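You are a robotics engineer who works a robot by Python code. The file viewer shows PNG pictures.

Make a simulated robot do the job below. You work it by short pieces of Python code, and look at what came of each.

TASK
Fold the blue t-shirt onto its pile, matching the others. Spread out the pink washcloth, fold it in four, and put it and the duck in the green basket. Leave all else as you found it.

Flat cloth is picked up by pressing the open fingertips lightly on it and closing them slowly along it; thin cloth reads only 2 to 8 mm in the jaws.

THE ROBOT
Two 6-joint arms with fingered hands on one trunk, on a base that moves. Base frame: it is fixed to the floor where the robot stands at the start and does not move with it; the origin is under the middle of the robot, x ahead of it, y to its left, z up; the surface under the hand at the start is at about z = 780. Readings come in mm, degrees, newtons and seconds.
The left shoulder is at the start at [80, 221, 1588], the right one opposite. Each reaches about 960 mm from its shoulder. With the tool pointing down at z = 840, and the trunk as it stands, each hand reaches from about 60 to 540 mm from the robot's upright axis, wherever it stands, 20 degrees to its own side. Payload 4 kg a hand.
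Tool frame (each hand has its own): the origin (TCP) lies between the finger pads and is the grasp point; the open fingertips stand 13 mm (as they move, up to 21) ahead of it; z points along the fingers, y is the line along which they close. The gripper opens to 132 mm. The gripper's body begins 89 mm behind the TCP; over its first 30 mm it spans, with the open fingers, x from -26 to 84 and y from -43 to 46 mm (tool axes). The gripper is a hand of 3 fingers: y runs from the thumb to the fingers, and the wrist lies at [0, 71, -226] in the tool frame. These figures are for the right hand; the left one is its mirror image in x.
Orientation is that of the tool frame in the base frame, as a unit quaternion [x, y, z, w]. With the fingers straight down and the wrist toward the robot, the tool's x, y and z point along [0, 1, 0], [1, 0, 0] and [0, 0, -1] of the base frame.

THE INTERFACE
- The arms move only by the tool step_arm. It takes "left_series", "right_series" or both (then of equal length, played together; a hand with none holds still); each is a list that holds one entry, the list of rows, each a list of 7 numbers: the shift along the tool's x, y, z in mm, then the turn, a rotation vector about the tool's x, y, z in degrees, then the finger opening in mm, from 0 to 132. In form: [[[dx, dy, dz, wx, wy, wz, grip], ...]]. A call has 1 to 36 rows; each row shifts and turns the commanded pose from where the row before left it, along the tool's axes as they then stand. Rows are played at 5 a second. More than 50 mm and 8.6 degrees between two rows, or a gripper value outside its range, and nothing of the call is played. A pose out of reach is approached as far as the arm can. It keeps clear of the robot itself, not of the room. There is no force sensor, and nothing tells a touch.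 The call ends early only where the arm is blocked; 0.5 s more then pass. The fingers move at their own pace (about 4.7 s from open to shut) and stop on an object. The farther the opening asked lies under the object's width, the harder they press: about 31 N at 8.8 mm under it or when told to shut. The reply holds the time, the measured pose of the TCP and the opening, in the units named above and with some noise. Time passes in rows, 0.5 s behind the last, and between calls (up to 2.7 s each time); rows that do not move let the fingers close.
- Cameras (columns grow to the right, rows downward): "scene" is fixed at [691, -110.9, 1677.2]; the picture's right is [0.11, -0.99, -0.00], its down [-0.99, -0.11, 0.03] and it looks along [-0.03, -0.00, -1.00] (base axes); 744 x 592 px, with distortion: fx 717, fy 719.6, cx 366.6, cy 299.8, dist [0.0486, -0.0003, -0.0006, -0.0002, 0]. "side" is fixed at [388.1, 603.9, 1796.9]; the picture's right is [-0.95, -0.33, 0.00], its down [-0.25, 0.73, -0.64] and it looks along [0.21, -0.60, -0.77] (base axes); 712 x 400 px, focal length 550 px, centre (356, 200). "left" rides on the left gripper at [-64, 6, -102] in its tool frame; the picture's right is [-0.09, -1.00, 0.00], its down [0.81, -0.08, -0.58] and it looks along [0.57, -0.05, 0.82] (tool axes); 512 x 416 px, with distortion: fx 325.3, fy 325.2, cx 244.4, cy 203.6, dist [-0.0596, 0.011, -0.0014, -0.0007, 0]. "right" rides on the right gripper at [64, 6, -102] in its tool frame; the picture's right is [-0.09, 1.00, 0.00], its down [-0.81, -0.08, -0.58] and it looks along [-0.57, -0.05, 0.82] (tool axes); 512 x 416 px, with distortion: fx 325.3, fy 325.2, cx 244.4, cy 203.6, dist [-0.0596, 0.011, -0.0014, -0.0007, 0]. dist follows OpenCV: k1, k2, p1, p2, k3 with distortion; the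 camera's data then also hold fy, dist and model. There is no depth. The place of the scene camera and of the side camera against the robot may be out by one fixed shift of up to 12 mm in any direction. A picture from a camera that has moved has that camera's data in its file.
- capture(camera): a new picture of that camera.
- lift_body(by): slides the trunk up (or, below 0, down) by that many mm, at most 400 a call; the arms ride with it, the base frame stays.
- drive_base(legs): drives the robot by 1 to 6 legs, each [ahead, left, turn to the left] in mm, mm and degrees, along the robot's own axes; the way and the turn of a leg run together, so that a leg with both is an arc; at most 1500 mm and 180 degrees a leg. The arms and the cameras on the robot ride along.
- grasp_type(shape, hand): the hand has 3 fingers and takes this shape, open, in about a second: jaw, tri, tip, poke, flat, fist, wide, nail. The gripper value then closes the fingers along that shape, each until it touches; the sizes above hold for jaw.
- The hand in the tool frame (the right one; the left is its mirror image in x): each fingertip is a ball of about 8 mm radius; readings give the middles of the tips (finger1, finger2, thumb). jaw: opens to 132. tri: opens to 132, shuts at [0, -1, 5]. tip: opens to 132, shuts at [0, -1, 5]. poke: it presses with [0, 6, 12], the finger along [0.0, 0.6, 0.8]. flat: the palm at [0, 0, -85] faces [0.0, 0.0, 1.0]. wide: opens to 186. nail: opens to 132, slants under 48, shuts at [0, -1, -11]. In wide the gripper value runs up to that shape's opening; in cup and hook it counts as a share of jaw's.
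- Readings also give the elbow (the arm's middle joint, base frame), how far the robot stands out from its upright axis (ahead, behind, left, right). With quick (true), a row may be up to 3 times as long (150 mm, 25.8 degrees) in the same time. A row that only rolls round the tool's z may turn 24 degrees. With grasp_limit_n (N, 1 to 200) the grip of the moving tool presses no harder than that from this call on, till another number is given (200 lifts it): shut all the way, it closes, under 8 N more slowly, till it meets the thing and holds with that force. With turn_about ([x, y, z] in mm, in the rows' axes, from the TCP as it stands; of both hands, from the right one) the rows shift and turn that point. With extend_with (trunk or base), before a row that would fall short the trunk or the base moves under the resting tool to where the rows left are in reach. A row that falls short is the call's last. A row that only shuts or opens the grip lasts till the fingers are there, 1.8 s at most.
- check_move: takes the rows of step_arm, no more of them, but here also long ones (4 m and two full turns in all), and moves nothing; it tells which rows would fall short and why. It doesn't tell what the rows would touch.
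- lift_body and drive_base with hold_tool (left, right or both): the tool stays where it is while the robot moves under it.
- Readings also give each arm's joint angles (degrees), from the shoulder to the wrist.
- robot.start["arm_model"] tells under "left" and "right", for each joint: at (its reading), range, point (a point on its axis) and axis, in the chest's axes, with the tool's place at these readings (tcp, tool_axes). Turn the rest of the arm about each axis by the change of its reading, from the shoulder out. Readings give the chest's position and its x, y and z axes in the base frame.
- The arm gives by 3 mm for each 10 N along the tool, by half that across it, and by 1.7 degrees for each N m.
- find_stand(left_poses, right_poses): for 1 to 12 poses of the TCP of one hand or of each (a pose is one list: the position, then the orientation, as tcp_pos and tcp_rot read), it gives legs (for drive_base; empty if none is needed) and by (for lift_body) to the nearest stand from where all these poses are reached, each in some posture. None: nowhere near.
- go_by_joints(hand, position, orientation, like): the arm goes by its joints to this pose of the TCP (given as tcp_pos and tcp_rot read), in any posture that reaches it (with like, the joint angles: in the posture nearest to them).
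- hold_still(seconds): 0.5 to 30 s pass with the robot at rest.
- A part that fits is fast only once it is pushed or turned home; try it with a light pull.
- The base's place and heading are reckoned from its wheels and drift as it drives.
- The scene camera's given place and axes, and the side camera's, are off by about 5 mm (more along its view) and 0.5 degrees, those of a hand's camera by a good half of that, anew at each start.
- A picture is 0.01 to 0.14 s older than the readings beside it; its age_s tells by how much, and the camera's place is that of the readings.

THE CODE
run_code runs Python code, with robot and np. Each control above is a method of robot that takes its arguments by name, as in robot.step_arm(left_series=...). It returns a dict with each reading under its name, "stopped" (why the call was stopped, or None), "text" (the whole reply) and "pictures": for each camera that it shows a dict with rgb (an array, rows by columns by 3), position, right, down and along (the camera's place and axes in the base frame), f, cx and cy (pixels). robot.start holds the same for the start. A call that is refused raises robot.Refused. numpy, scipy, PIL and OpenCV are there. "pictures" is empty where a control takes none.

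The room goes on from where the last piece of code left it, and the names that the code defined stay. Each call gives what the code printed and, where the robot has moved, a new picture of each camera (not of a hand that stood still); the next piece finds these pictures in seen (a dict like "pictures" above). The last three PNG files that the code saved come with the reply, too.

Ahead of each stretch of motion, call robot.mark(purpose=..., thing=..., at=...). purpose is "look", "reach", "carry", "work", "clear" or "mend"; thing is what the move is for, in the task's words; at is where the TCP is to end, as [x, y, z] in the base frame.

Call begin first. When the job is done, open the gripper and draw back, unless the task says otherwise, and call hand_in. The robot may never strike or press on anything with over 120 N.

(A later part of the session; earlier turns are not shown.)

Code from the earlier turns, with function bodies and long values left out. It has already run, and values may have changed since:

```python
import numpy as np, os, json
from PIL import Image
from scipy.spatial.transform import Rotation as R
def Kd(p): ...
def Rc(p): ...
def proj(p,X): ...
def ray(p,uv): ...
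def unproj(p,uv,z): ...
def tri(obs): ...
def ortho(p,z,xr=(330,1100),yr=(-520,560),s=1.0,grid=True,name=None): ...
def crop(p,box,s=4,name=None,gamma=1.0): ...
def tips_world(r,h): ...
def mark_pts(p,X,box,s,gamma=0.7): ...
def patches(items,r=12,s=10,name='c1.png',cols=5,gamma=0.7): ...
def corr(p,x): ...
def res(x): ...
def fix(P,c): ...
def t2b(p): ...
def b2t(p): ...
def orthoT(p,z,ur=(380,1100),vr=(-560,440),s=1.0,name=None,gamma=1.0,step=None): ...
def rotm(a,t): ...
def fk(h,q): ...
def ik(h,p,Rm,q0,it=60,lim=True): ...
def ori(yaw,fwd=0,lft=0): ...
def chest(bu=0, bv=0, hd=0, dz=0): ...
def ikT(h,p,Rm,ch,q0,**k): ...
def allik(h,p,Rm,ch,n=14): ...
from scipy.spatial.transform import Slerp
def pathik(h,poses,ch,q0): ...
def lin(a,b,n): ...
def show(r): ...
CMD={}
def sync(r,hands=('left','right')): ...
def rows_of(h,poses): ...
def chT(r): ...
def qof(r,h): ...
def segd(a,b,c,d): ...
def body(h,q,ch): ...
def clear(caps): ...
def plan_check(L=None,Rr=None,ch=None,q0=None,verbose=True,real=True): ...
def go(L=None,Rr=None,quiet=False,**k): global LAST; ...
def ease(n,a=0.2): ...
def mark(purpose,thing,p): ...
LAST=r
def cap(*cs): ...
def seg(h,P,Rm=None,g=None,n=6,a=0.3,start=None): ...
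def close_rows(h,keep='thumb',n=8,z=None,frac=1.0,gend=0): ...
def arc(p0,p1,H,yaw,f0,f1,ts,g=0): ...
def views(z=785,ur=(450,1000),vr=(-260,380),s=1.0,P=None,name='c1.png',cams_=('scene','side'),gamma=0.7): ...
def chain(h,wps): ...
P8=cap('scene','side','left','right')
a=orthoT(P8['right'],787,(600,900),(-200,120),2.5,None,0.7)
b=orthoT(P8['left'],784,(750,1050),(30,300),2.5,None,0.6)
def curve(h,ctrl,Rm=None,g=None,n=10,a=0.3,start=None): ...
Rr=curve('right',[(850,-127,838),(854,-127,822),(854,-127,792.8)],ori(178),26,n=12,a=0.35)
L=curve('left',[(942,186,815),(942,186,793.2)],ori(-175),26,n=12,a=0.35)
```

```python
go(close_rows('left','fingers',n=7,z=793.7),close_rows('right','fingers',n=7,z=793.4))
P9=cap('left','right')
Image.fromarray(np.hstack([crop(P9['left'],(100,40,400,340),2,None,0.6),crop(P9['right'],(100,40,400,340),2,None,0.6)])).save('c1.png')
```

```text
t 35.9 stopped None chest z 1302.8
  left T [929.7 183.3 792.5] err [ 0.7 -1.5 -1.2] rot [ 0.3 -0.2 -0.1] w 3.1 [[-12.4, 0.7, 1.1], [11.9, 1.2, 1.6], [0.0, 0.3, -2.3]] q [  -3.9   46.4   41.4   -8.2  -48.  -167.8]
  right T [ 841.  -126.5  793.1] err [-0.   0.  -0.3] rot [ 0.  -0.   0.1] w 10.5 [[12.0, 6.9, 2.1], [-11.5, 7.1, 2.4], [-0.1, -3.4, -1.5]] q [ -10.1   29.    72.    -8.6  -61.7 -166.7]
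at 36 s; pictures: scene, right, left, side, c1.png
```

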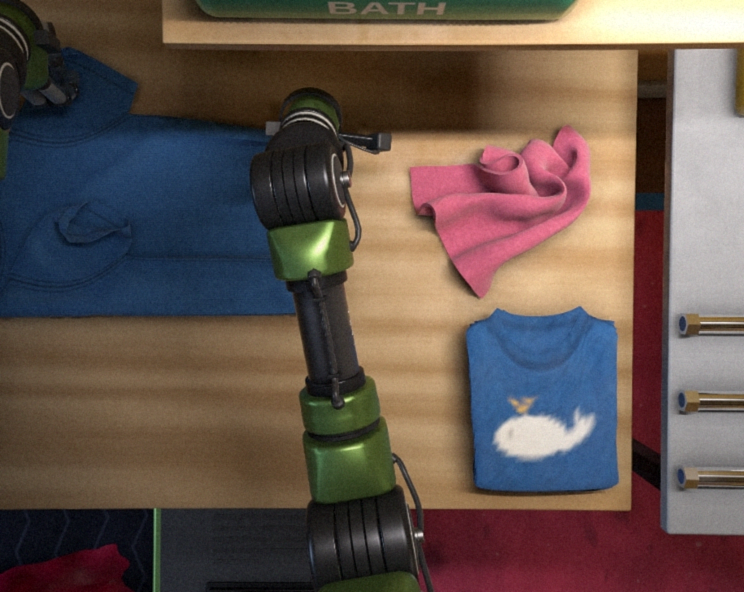

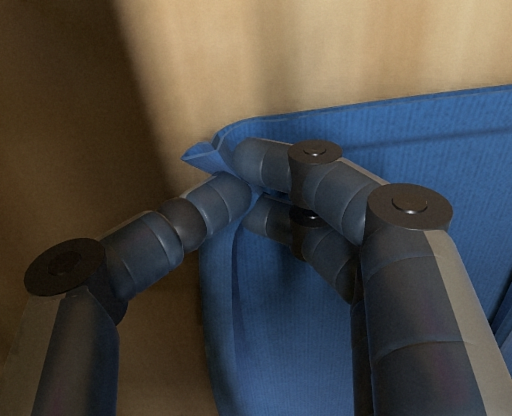

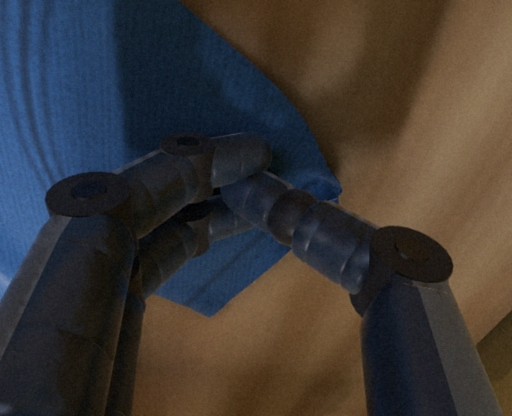

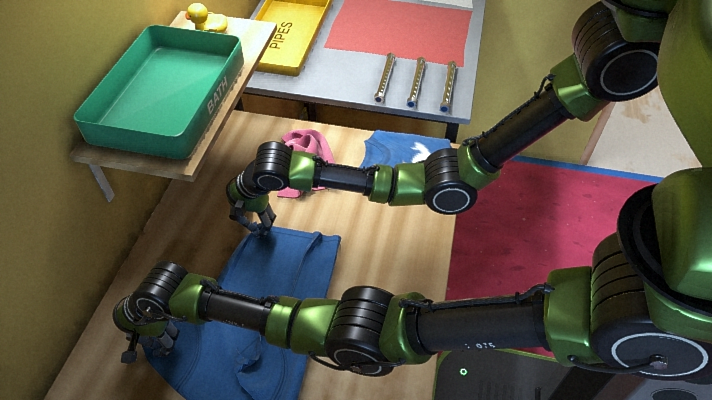

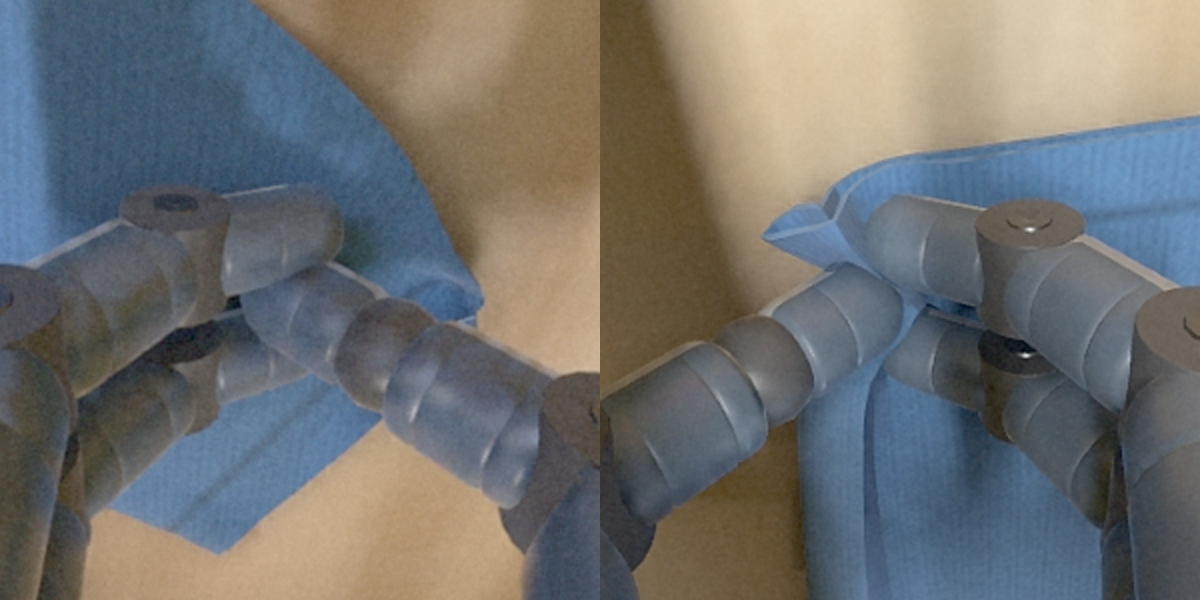

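```python
print(b2t(unproj(P9['left'],[(341,195),(210,316),(300,120),(235,50)],784)))
s9=fix(seen,'scene');print(b2t(unproj(s9,[(62,47),(138,83),(129,114),(20,316),(150,316),(290,315)],784)))
L=chain('left',[((929,185,802),ori(-175),4,1),((932,185,804),ori(-175),22,3),((933,184,803),ori(-175),36,3),((933,184,792),ori(-175,-0.7),36,3)])
mark('mend','blue t-shirt',(933,184,792))
go(L)
```

```text
[[970.3 181.9 784. ]
 [926.8  92.3 784. ]
 [944.8 209.7 784. ]
 [918.2 228.4 784. ]]
[[965.8 187.3 784. ]
 [923.7  96.  784. ]
 [886.2 107.6 784. ]
 [637.7 244.1 784. ]
 [637.9  84.5 784. ]
 [639.5 -89.7 784. ]]
t 39.3 stopped None chest z 1302.9
  left T [935.7 182.6 796.4] err [ 2.7 -1.4  4.4] rot [ 0.4 -0.5 -0.1] w 36.0 [[-11.6, 26.4, 5.1], [12.2, 26.5, 4.6], [0.2, -25.4, 3.7]] q [  -3.9   49.1   36.8   -8.4  -46.7 -167.5]
at 39 s; pictures: scene, left, side
```

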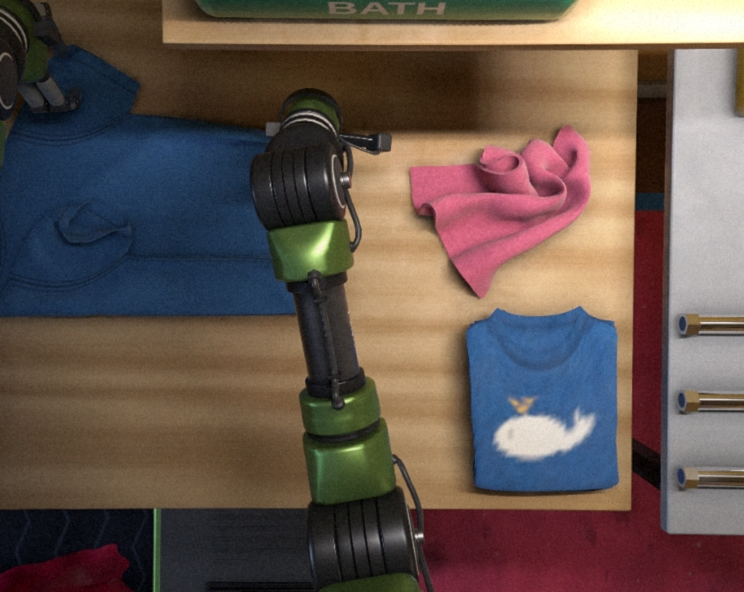

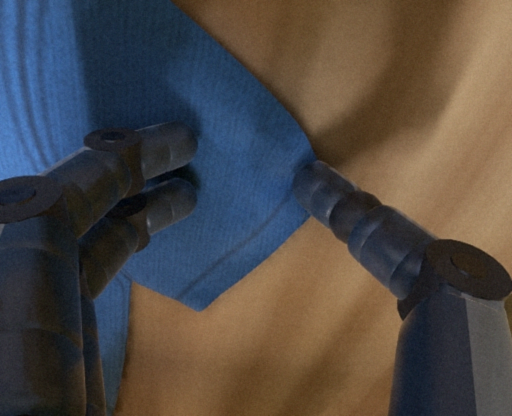

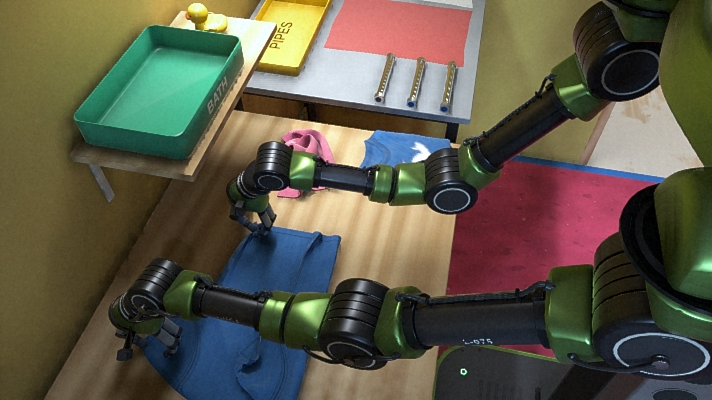

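```python
L=close_rows('left','fingers',n=10,z=792,frac=1.1)
L=[(p,ori(-175,-0.7-2.0*min(1,i/6)),g) for i,(p,_,g) in enumerate(L)]
go(L)
P9=cap('left')
crop(P9['left'],(100,40,400,340),3,'c1.png',0.55);
```

```text
t 42.1 stopped None chest z 1302.8
  left T [914.2 180.8 793.3] err [ 1.  -1.5  1.3] rot [ 0.2 -0.4 -0.1] w 7.7 [[-12.0, 6.5, 2.0], [12.5, 6.7, 3.0], [0.2, -4.7, -0.5]] q [  -4.1   44.8   44.9   -7.6  -52.5 -168.3]
at 42 s; pictures: scene, left, side, c1.png
```

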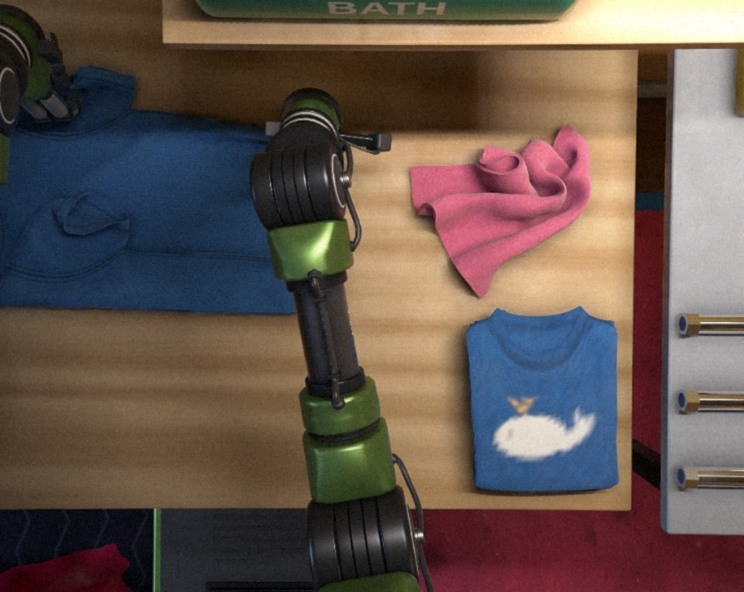

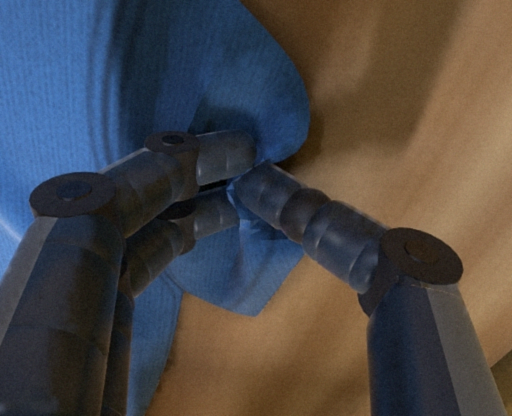

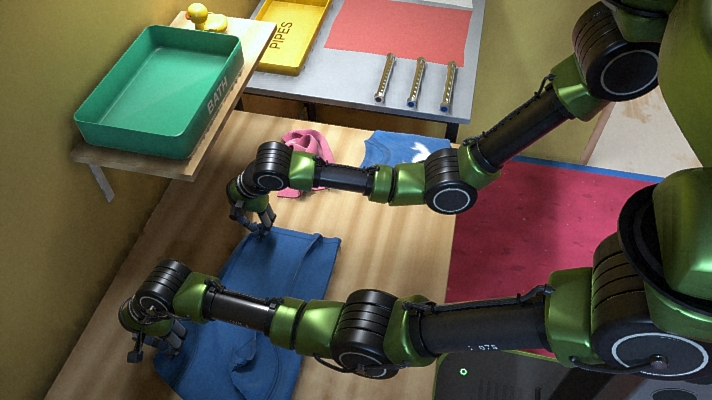

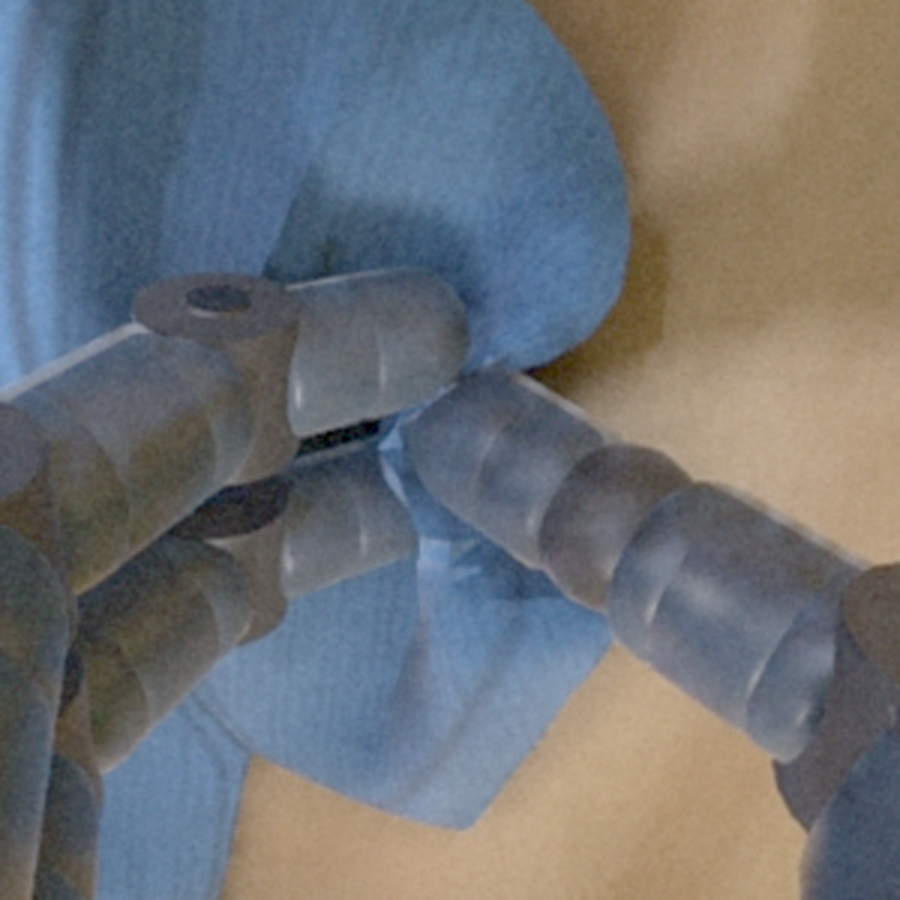

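```python
aL=(CMD['left'][0].copy(),(735,186,822),72,-175,-2.7,22); aR=(CMD['right'][0].copy(),(792,-124,814),22,178,0,22)
ts=ease(14,0.15)
L=arc(*aL,ts);Rr=arc(*aR,ts)
plan_check(L,Rr,real=False)
mark('work','blue t-shirt',aR[1])
go(L,Rr)
P10=views(); 
P10.update(views(cams_=('left','right'),name='c2.png',ur=(600,950),vr=(-220,330),s=1.4))
```

```text
left n 14 ikerr 0.1 qmin [  -6.3   -0.6   45.   -12.   -67.5 -170.1] qmax [  -3.9   44.9  110.6   -7.   -48.4 -165.1] dq 10 {'shelf': 127, 'box': 114, 'table': 88} step 22.7 2.1
right n 14 ikerr 0.0 qmin [ -13.3    9.1   71.4  -17.8  -61.1 -166.6] qmax [ -10.1   29.3   96.9   -8.7  -46.3 -159.6] dq 3 {'shelf': 60, 'box': 437, 'table': 88} step 7.4 1.8
arm-arm 159 at row 9
t 45.5 stopped None chest z 1302.8
  left T [734.5 185.  821.1] err [-0.5 -1.  -0.9] rot [ 0.2  0.1 -0.2] w 7.3 [[-12.0, 6.5, 2.0], [11.9, 6.1, 3.2], [0.2, -4.7, -0.5]] q [  -6.4   -1.   110.4  -12.   -48.3 -165.3]
  right T [ 791.8 -123.6  812.9] err [-0.2  0.4 -1.1] rot [0.  0.  0.2] w 10.1 [[12.0, 6.9, 2.1], [-11.5, 7.1, 2.4], [-0.1, -3.4, -1.5]] q [ -13.4    8.8   97.4  -17.9  -46.2 -159.6]
at 46 s; pictures: scene, right, left, side, c1.png, c2.png
```

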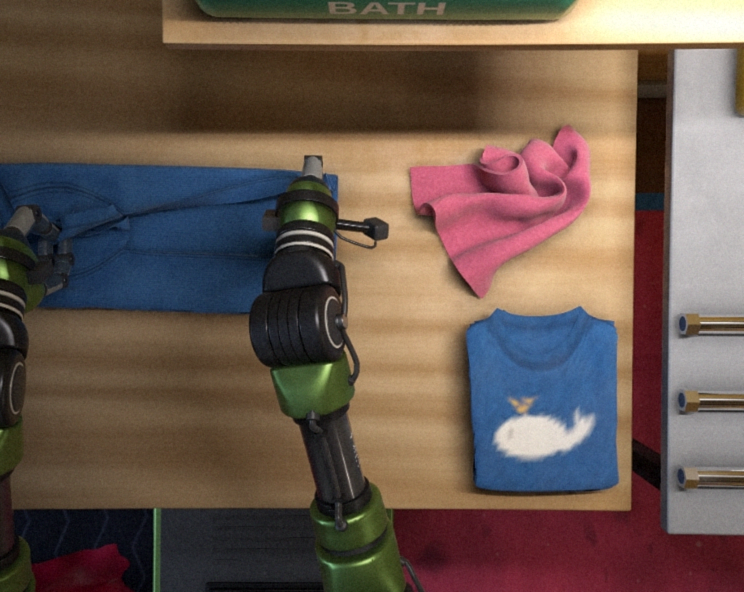

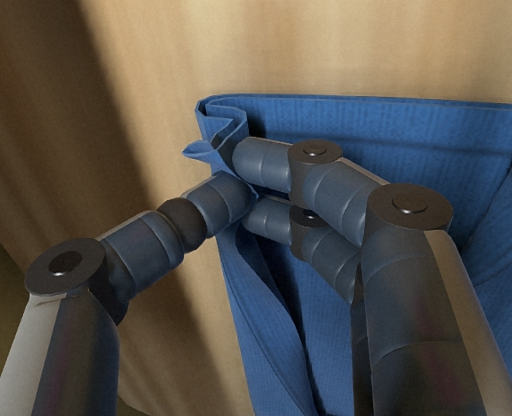

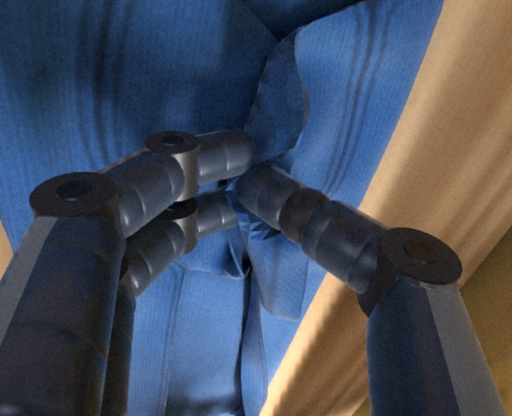

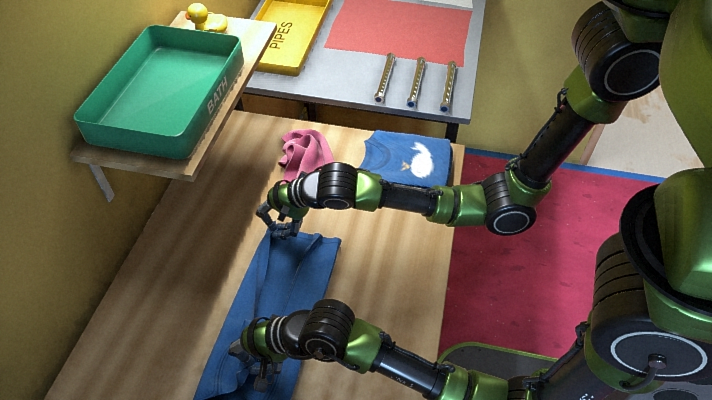

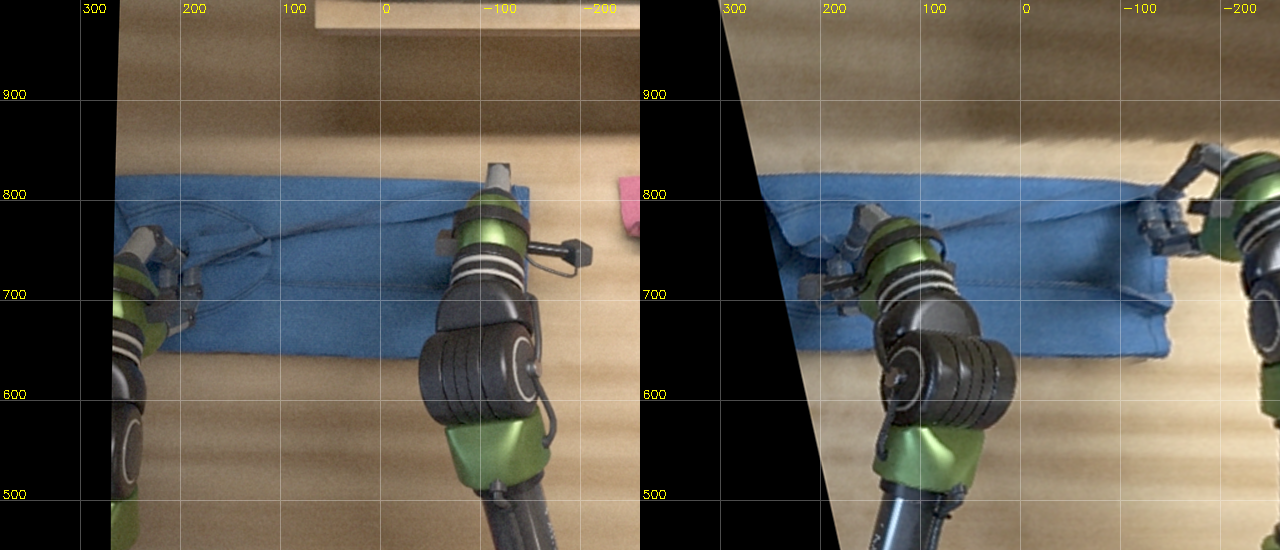

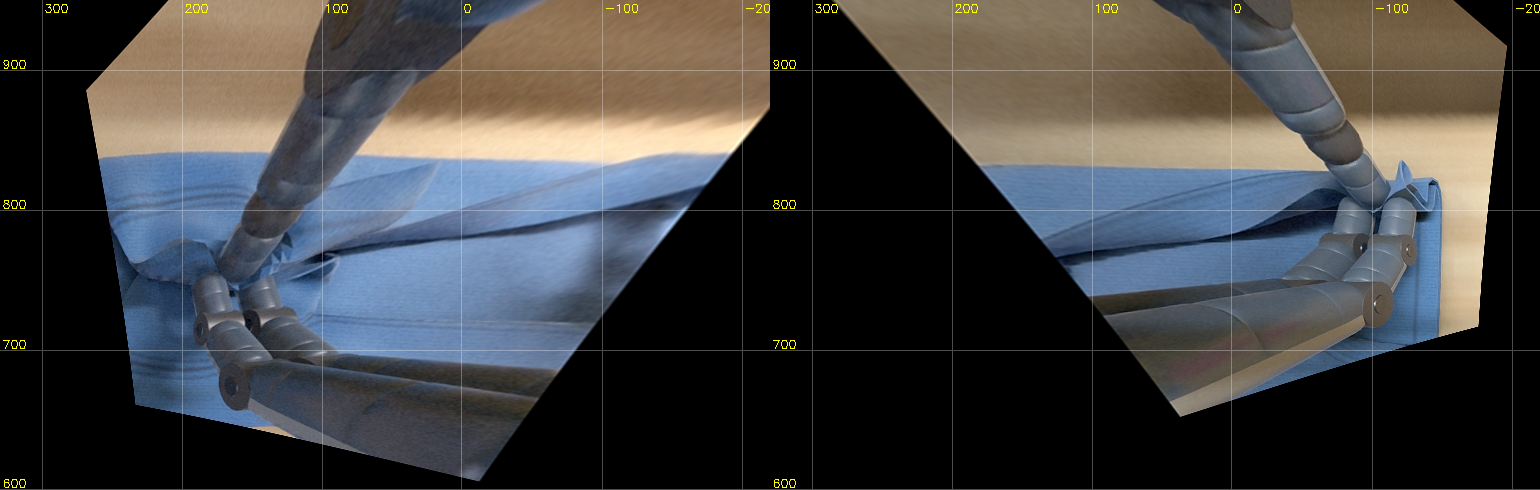

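```python
def body(h,q,ch):
    P,Q,pts,axs=fk(h,q);W=lambda X:ch[0]+ch[1]@X
    sx=1 if h=='right' else -1
    wr=pts[4];fa=axs[3]*np.sign(axs[3]@(wr-pts[2]));T_=lambda *a:W(P+Q@np.array(a,float))
    return [(W(pts[2]),W(pts[3]+fa*20),52),(W(pts[3]),W(wr),30),(W(wr-axs[4]*14),W(wr+axs[4]*14),42),(W(wr),T_(0,0,-140),40),(T_(0,0,-100),T_(0,0,-12),22),(T_(0,0,-115),T_(sx*72,6,-108),14),
            (W(wr-fa*60),W(wr),40),(T_(0,-42,-40),T_(0,-25,-105),16),(T_(0,42,-40),T_(0,25,-105),24),(W(pts[1]),W(pts[2]),50)]
def gap(ql,qr,ch):
    A=body('left',ql,ch);B=body('right',qr,ch)
    return min((segd(a,b,c,d)-r1-r2,i,j) for i,(a,b,r1) in enumerate(A) for j,(c,d,r2) in enumerate(B))
def clear(caps):
    o={'shelf':1e3,'box':1e3,'table':1e3}
    for i,(a,b,rad) in enumerate(caps):
        X=a+(b-a)*np.linspace(0,1,12)[:,None]
        def bd(lo,hi): return np.linalg.norm(np.maximum(0,np.maximum(np.array(lo)-X,X-np.array(hi))),axis=1).min()-rad
        o['shelf']=min(o['shelf'],bd((877,-505,1065),(1112,-18,1080)),bd((890,-358,1080),(1105,-42,1148)))
        o['box']=min(o['box'],bd((320,384,0),(1200,700,1400)))
        if i!=4:o['table']=min(o['table'],bd((398,-517,700),(1100,385,781)))
    return o
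def pair(nm,ch,l,r_,sl=(-20,30,70,-40,-80,-90),sr=(-10,20,80,40,-80,100)):
    ql,el=ikT('left',l[0],ori(*l[1]),ch,sl);qr,er=ikT('right',r_[0],ori(*r_[1]),ch,sr)
    g=gap(ql,qr,ch)
    print('%-12s'%nm,'L',np.round(ql).astype(int),round(el),'R',np.round(qr).astype(int),round(er),'gap %.0f'%g[0],g[1:],'box %.0f'%clear(body('left',ql,ch))['box'])
for base in ((140,0,0,-285),(140,-50,0,-285),(140,0,-15,-260),(140,0,0,-350)):
    ch=chest(*base);print(base)
    pair('B start',ch,((795,-115,797),(-115,0,0)),((662,-115,797),(-100,0,0)))
    pair('B start lean',ch,((795,-115,797),(-115,0,0)),((662,-97,800),(-100,0,15)))
    pair('B mid',ch,((795,90,950),(-115,10,-15)),((662,90,950),(-100,10,15)))
    pair('B end',ch,((795,280,815),(-115,0,-18)),((662,280,815),(-100,0,12)))
    pair('C start',ch,((800,115,803),(-115,0,0)),((665,115,806),(-100,0,20)))
```

```text
(140, 0, 0, -285)
B start      L [-36  63  10 -39 -84 -71] 18 R [ -5  10 100  39 -96 114] 0 gap -8 (6, 2) box 143
B start lean L [-36  63  10 -39 -84 -71] 18 R [  0   9  98  54 -94 111] 0 gap 3 (8, 5) box 143
B mid        L [ -15   32   95  -29 -104 -107] 0 R [-25  17 112  40 -86 136] 0 gap -9 (1, 3) box 134
B end        L [   7   29   77  -16  -87 -121] 0 R [-42  33  65  36 -60 135] 0 gap -5 (1, 3) box 21
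C start      L [ -17   33   67  -40  -92 -102] 0 R [-24  15  88  51 -71 123] 0 gap 1 (1, 3) box 136
(140, -50, 0, -285)
B start      L [-33  51  33 -40 -90 -80] 0 R [-11  11  99  37 -92 119] 0 gap -11 (1, 2) box 187
B start lean L [-33  51  33 -40 -90 -80] 0 R [ -6   9  97  53 -88 115] 0 gap 10 (6, 3) box 187
B mid        L [ -10   30   97  -27 -103 -112] 0 R [-31  20 107  36 -82 138] 0 gap -18 (1, 3) box 177
B end        L [  12   30   75  -15  -85 -126] 0 R [-45  40  53  36 -53 135] 0 gap -11 (1, 3) box 21
C start      L [ -12   31   70  -39  -91 -107] 0 R [-29  19  83  49 -67 125] 0 gap -7 (1, 3) box 180
(140, 0, -15, -260)
B start      L [-22  42  46 -39 -96 -79] 0 R [-21  18  85  38 -90 110] 0 gap -8 (1, 3) box 146
B start lean L [-22  42  46 -39 -96 -79] 0 R [-16  18  82  54 -88 106] 0 gap 11 (6, 3) box 146
B mid        L [   2   22  106  -28 -106 -109] 0 R [-38  24  98  41 -80 129] 0 gap -13 (1, 3) box 146
B end        L [  26   20   86  -15  -87 -125] 0 R [-54  46  37  44 -50 121] 0 gap -12 (1, 3) box 21
C start      L [  -1   22   80  -40  -93 -105] 0 R [-37  25  70  54 -67 114] 0 gap -5 (1, 3) box 146
(140, 0, 0, -350)
B start      L [-36  58  29 -39 -95 -80] 0 R [  -5   13  108   40 -104  121] 0 gap -9 (1, 3) box 143
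B start lean L [-36  58  29 -39 -95 -80] 0 R [   0   11  106   55 -100  120] 0 gap 10 (6, 3) box 143
B mid        L [ -15   37   97  -30 -112 -112] 0 R [-25  24 116  40 -93 142] 0 gap -15 (1, 3) box 134
B end        L [   7   31   84  -17  -96 -124] 0 R [-42  34  74  33 -68 141] 0 gap -22 (1, 3) box 21
C start      L [ -17   35   75  -40 -100 -108] 0 R [-24  17  96  49 -78 131] 0 gap -18 (1, 3) box 136
at 46 s; pictures: none, as the robot has not moved
```

```python
def at_thumb(P,Q,g):
    return np.array(P,float)-Q@np.array([0,-(9+g/2) if g>8 else -4-g,4.3 if g>8 else -1+0.6*g])
def wp(P,Q,g,n): return (at_thumb(P,Q,g),Q,g,n)
Rr=chain('right',[((787,-124,806),ori(178,10),0,3),wp((790,-124,807),ori(178,-5),18,3),wp((790,-124,805),ori(178,-16),24,3),wp((778,-124,802.5),ori(178,-18),24,2),wp((745,-124,802.5),ori(178,-18),24,4),wp((735,-122,820),ori(170,-12),26,2)])
L=chain('left',[((730,186,813),ori(-172,10),0,3),wp((733,186,814),ori(-169,-5),18,3),wp((732,186,812),ori(-168,-16),24,3),wp((718,186,808),ori(-168,-18),24,2),wp((678,186,806),ori(-168,-18),24,4),wp((675,192,826),ori(-168,-12),32,2)])
plan_check(L,Rr,real=False)
mark('work','blue t-shirt',Rr[-1][0])
go(L,Rr)
P11=views(ur=(560,900),vr=(-220,330),s=1.4)
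```

```text
left n 17 ikerr 0.0 qmin [  -6.8    1.5   92.2  -11.8  -93.8 -165.1] qmax [  -6.2   20.   109.3  -10.   -53.4 -164.1] dq 6 {'shelf': 198, 'box': 113, 'table': 39} step 10.5 5.1
right n 17 ikerr 0.0 qmin [ -13.6   11.1   75.9  -15.6  -87.9 -168.3] qmax [ -10.4   29.7   95.5   -5.1  -50.5 -159.6] dq 6 {'shelf': 68, 'box': 434, 'table': 31} step 10.1 5.0
arm-arm 174 at row 16
t 50.1 stopped None chest z 1302.8
  left T [652.  186.4 834.1] err [ 0.  -0.4 -1.2] rot [ 0.1 -0.1 -0.1] w 31.1 [[-12.0, 23.5, 6.6], [12.0, 23.6, 5.0], [-0.4, -24.6, 3.9]] q [  -6.8    8.9  110.   -11.   -92.4 -165.1]
  right T [ 714.3 -118.5  827.9] err [-0.4 -0.3 -0.8] rot [-0.1  0.1 -0.1] w 25.9 [[12.6, 21.4, 4.7], [-12.4, 21.0, 5.1], [0.3, -21.8, 4.2]] q [ -13.8   19.1   94.7  -12.6  -88.3 -159.6]
at 50 s; pictures: scene, right, left, side, c1.png
```

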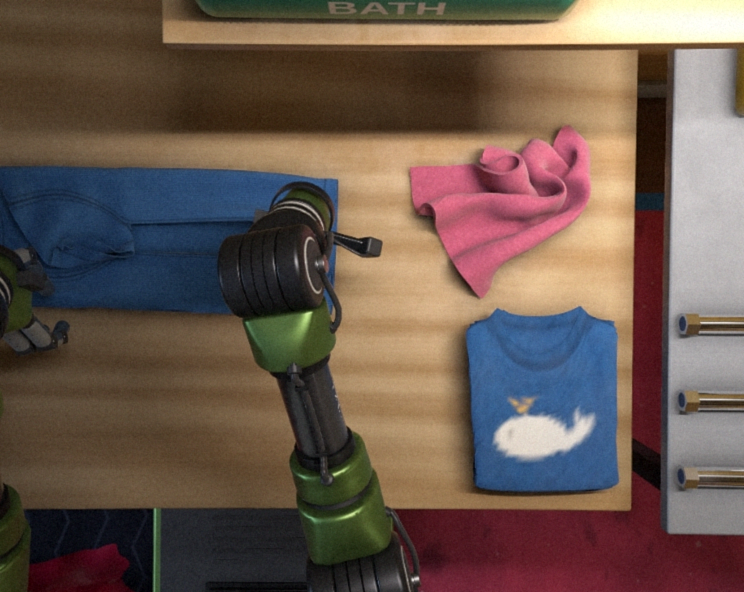

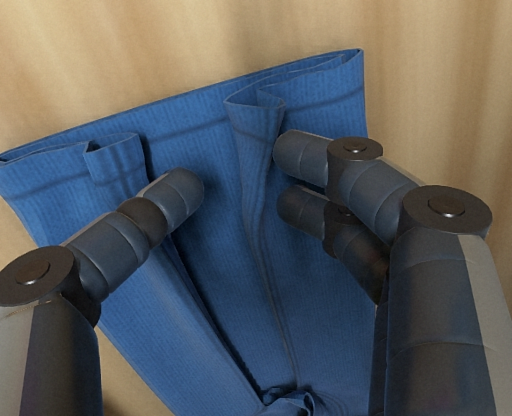

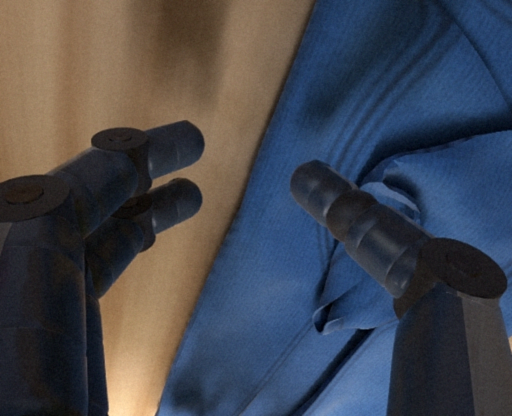

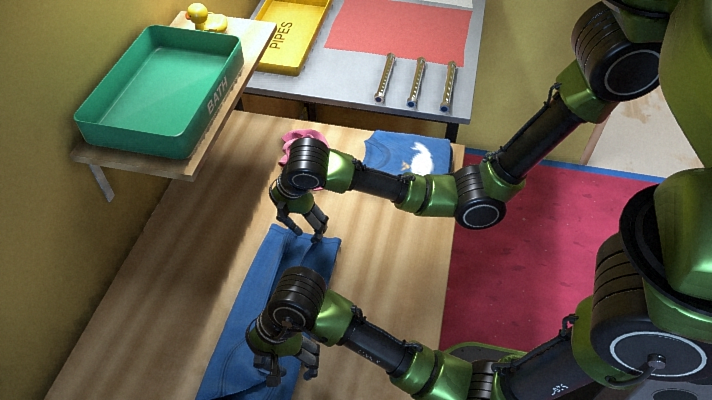

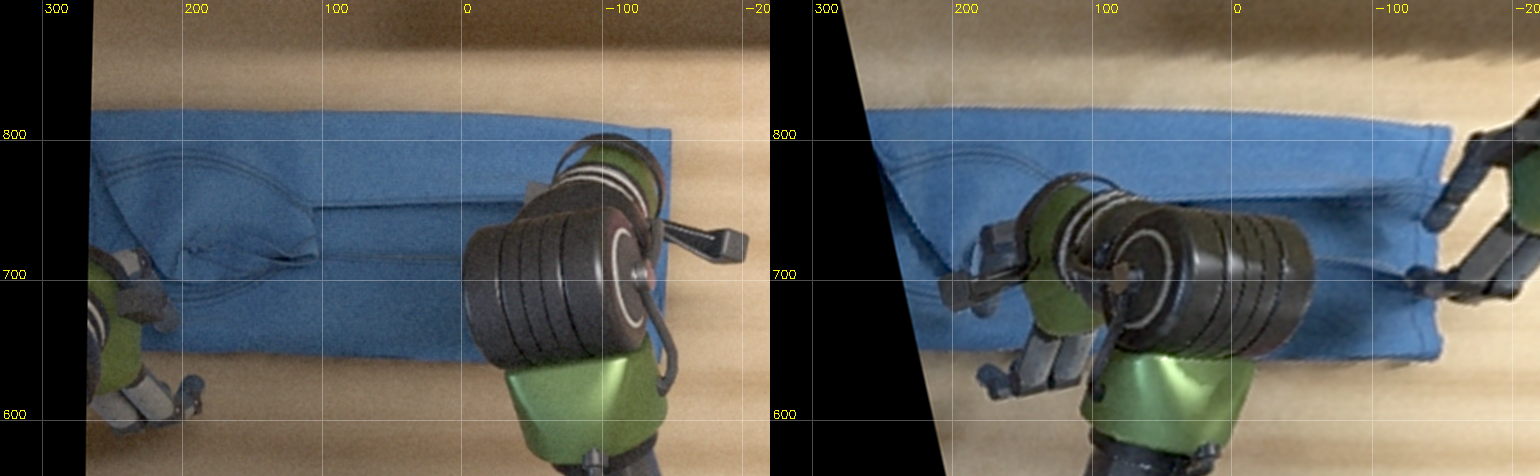

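```python
A0=np.array([732.,-118]);B0=np.array([737.,266])   # right thumb, left thumb
C0=np.array([731.,78]);C1=np.array([668.,35]);DEL=91.6
def turn_pose(t,zR,zL):
    c=C0+(C1-C0)*t;a=np.radians(DEL*t);M=np.array([[np.cos(a),-np.sin(a)],[np.sin(a),np.cos(a)]])
    k=1+0.008*min(1,t*3)
    pr=c+k*M@(A0-C0);pl=c+k*M@(B0-C0)
    QL=ori(-164-14*t,-10);QR=ori(176+4*t,-10)
    return (at_thumb([*pl,zL],QL,90),QL,90),(at_thumb([*pr,zR],QR,90),QR,90)
pl0,pr0=turn_pose(0,812,812)
L=curve('left',[pl0[0]+[0,-30,25],pl0[0]+[0,0,12],pl0[0]],pl0[1],90,n=13,a=0.3)
Rr=curve('right',[pr0[0]+[0,0,8],pr0[0]],pr0[1],90,n=13,a=0.3)
q=plan_check(L,Rr,real=False)
tp=[turn_pose(t,789.5,789.5) for t in ease(30)]
sv=dict(CMD);CMD['left']=list(L[-1]);CMD['right']=list(Rr[-1])
q=plan_check([a for a,b in tp],[b for a,b in tp],q0=q,real=False);CMD.update(sv)
ch=chT(LAST)
S180=(-15,10,100,-15,-70,-155)
for nm,u,z,f in (('B start',860,797,0),('B mid',660,950,20),('B end',470,812,25),('C',640,803,0),('hang',640,1060,20)):
    pair(nm,ch,((u,35+65,z),(-178,f,0)),((u,35-65,z),(180,f,0)),S180,S180)
```

```text
left n 13 ikerr 0.1 qmin [  -6.4    9.5  103.5  -10.8  -92.3 -168.5] qmax [   1.5   12.9  109.3   -9.5  -86.8 -165.2] dq 1 {'shelf': 257, 'box': 51, 'table': 61} step 11.9 0.6
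right n 13 ikerr 0.1 qmin [ -14.5   13.1   94.1  -12.4  -88.6 -163.9] qmax [ -13.7   19.5  102.6   -9.6  -87.1 -159.7] dq 1 {'shelf': 125, 'box': 434, 'table': 61} step 5.7 0.8
arm-arm 175 at row 0
left n 30 ikerr 0.1 qmin [ -46.7  -19.8  101.3  -22.4  -93.3 -169.2] qmax [   1.5   11.   133.1   -8.4  -83.3 -136.7] dq 3 {'shelf': 281, 'box': 51, 'table': 38} step 22.5 0.6
right n 30 ikerr 0.1 qmin [ -25.    12.2   52.   -13.1  -83.5 -164.9] qmax [ -13.    42.2   99.8   -8.3  -67.1 -153. ] dq 4 {'shelf': 46, 'box': 288, 'table': 38} step 22.5 0.2
arm-arm 56 at row 29
B start      L [ -12   34   64  -11  -59 -164] 0 R [ -19   38   57  -14  -57 -158] 0 gap 17 (2, 2) box 130
B mid        L [ -22    2  132  -21  -77 -162] 0 R [ -33    6  127  -28  -78 -156] 0 gap 17 (2, 2) box 138
B end        L [ -53  -36  134  -56  -63 -114] 0 R [ -64  -26  129  -58  -73 -113] 0 gap 32 (2, 2) box 127
C            L [ -19    1  112  -14  -76 -160] 0 R [ -28    5  108  -18  -77 -153] 0 gap 18 (2, 2) box 135
hang         L [ -24   15  141  -22  -98 -169] 0 R [ -34   18  136  -29  -97 -165] 0 gap 16 (2, 2) box 140
at 50 s; pictures: none, as the robot has not moved
```

```python
mark('reach','blue t-shirt',pl0[0])
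go(L,Rr)
P12=cap('left','right','scene','side')
a=orthoT(P12['left'],785,(600,900),(80,380),2.5,None,0.6);b=orthoT(P12['right'],785,(600,900),(-200,100),2.5,None,0.7)
Image.fromarray(np.hstack([a,b])).save('c2.png')
print(b2t(tips_world(LAST,'left')),b2t(tips_world(LAST,'right')))
```

```text
t 53.1 stopped None chest z 1302.8
  left T [686.8 250.7 824.5] err [ 0.2 -0.5 -0.7] rot [ 0.   0.  -0.2] w 91.0 [[-12.3, 53.2, 4.9], [12.2, 52.1, 6.3], [0.3, -53.4, 4.4]] q [   1.4   11.8  104.3   -9.6  -86.9 -168.5]
  right T [ 679.6 -114.3  824.8] err [-0.1 -0.  -0.8] rot [-0.3  0.2 -0. ] w 92.0 [[12.3, 53.2, 6.4], [-12.0, 52.5, 7.1], [-0.2, -53.7, 4.6]] q [ -14.8   12.9  103.   -10.1  -87.5 -163.7]
[[632.2 248.  829.2]
 [639.6 224.7 826.4]
 [736.7 265.  811.2]] [[ 625.4 -122.8  828.1]
 [ 627.7  -98.6  826.9]
 [ 731.5 -117.9  810.8]]
at 53 s; pictures: scene, right, left, side, c2.png
```

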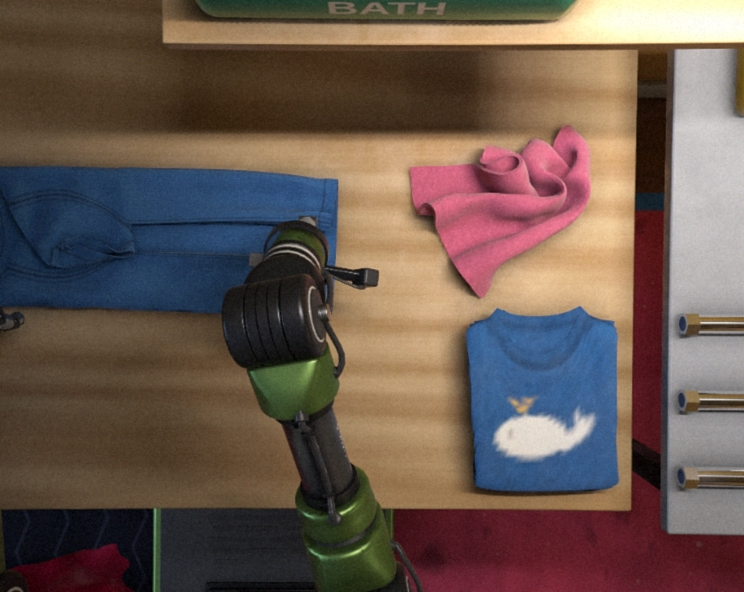

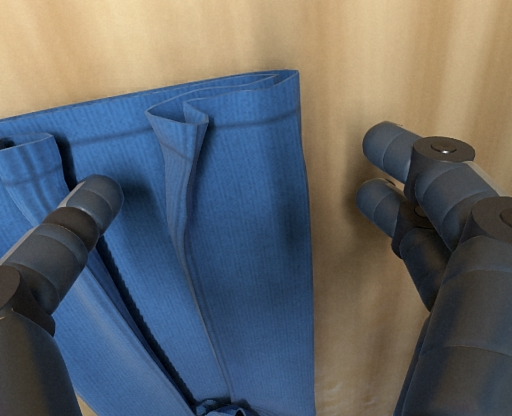

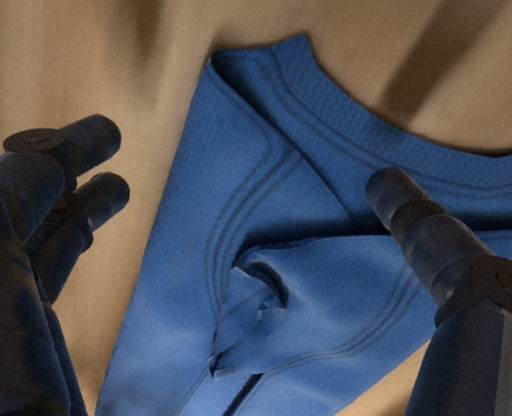

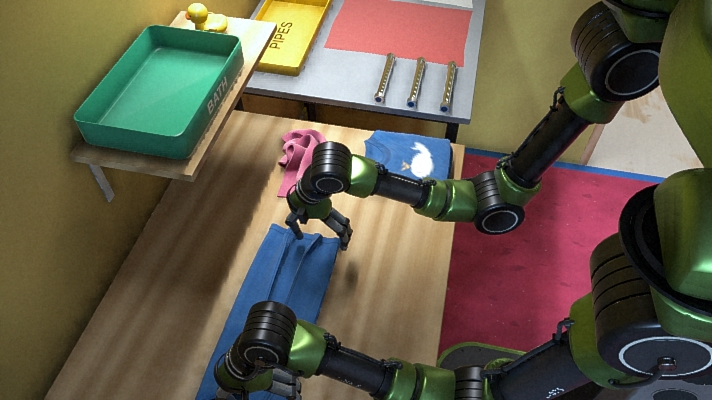

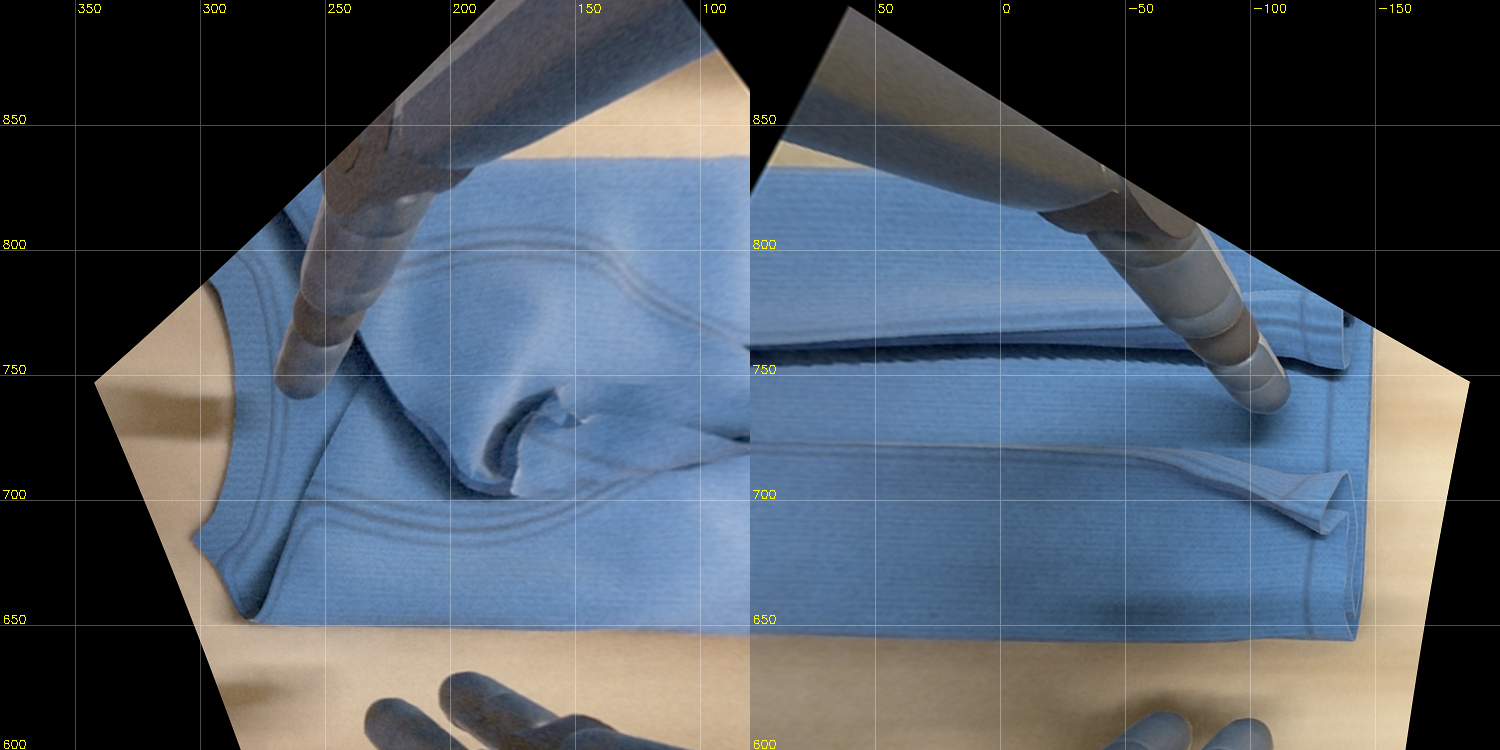

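```python
zR,zL=789.3,788.6
pl0,pr0=turn_pose(0,zR,zL)
go(seg('left',pl0[0],n=4,a=0.5),seg('right',pr0[0],n=4,a=0.5))
ts=ease(30,0.15)
tp=[turn_pose(t,zR,zL) for t in ts]
mark('work','blue t-shirt',tp[-1][1][0])
go([a for a,b in tp[:11]],[b for a,b in tp[:11]])
P13=views(ur=(450,950),vr=(-260,330),s=1.2)
```

```text
t 54.4 stopped None chest z 1303.0
  left T [686.8 250.6 803.3] err [ 0.2 -0.6  1.5] rot [ 0.2 -0.4 -0.3] w 90.6 [[-12.3, 53.2, 4.9], [12.2, 52.1, 6.3], [0.3, -53.4, 4.4]] q [   1.4   10.7  101.9   -9.8  -83.  -167.8]
  right T [ 679.7 -114.7  803.7] err [-0.  -0.4  0.8] rot [-0.3 -0.1 -0.1] w 91.3 [[12.3, 53.2, 6.4], [-12.0, 52.5, 7.1], [0.2, -54.2, 4.4]] q [ -14.8   11.8  100.6  -10.1  -83.8 -163.1]
t 57.2 stopped None chest z 1302.9
  left T [565.8 218.  803. ] err [1.6 0.5 1. ] rot [ 0.4 -0.7 -0.2] w 89.9 [[-12.3, 53.2, 4.9], [12.2, 52.1, 6.3], [0.3, -53.4, 4.4]] q [  -3.2   -7.6  122.8   -9.3  -85.4 -168.1]
  right T [ 760.7 -102.9  803.2] err [-0.2 -0.6  0.3] rot [-0.3 -0.1  0.1] w 90.3 [[12.3, 53.2, 6.4], [-12.0, 52.5, 7.1], [-0.3, -55.1, 3.6]] q [ -13.6   23.9   83.    -8.8  -77.8 -164.6]
at 57 s; pictures: scene, right, left, side, c1.png
```

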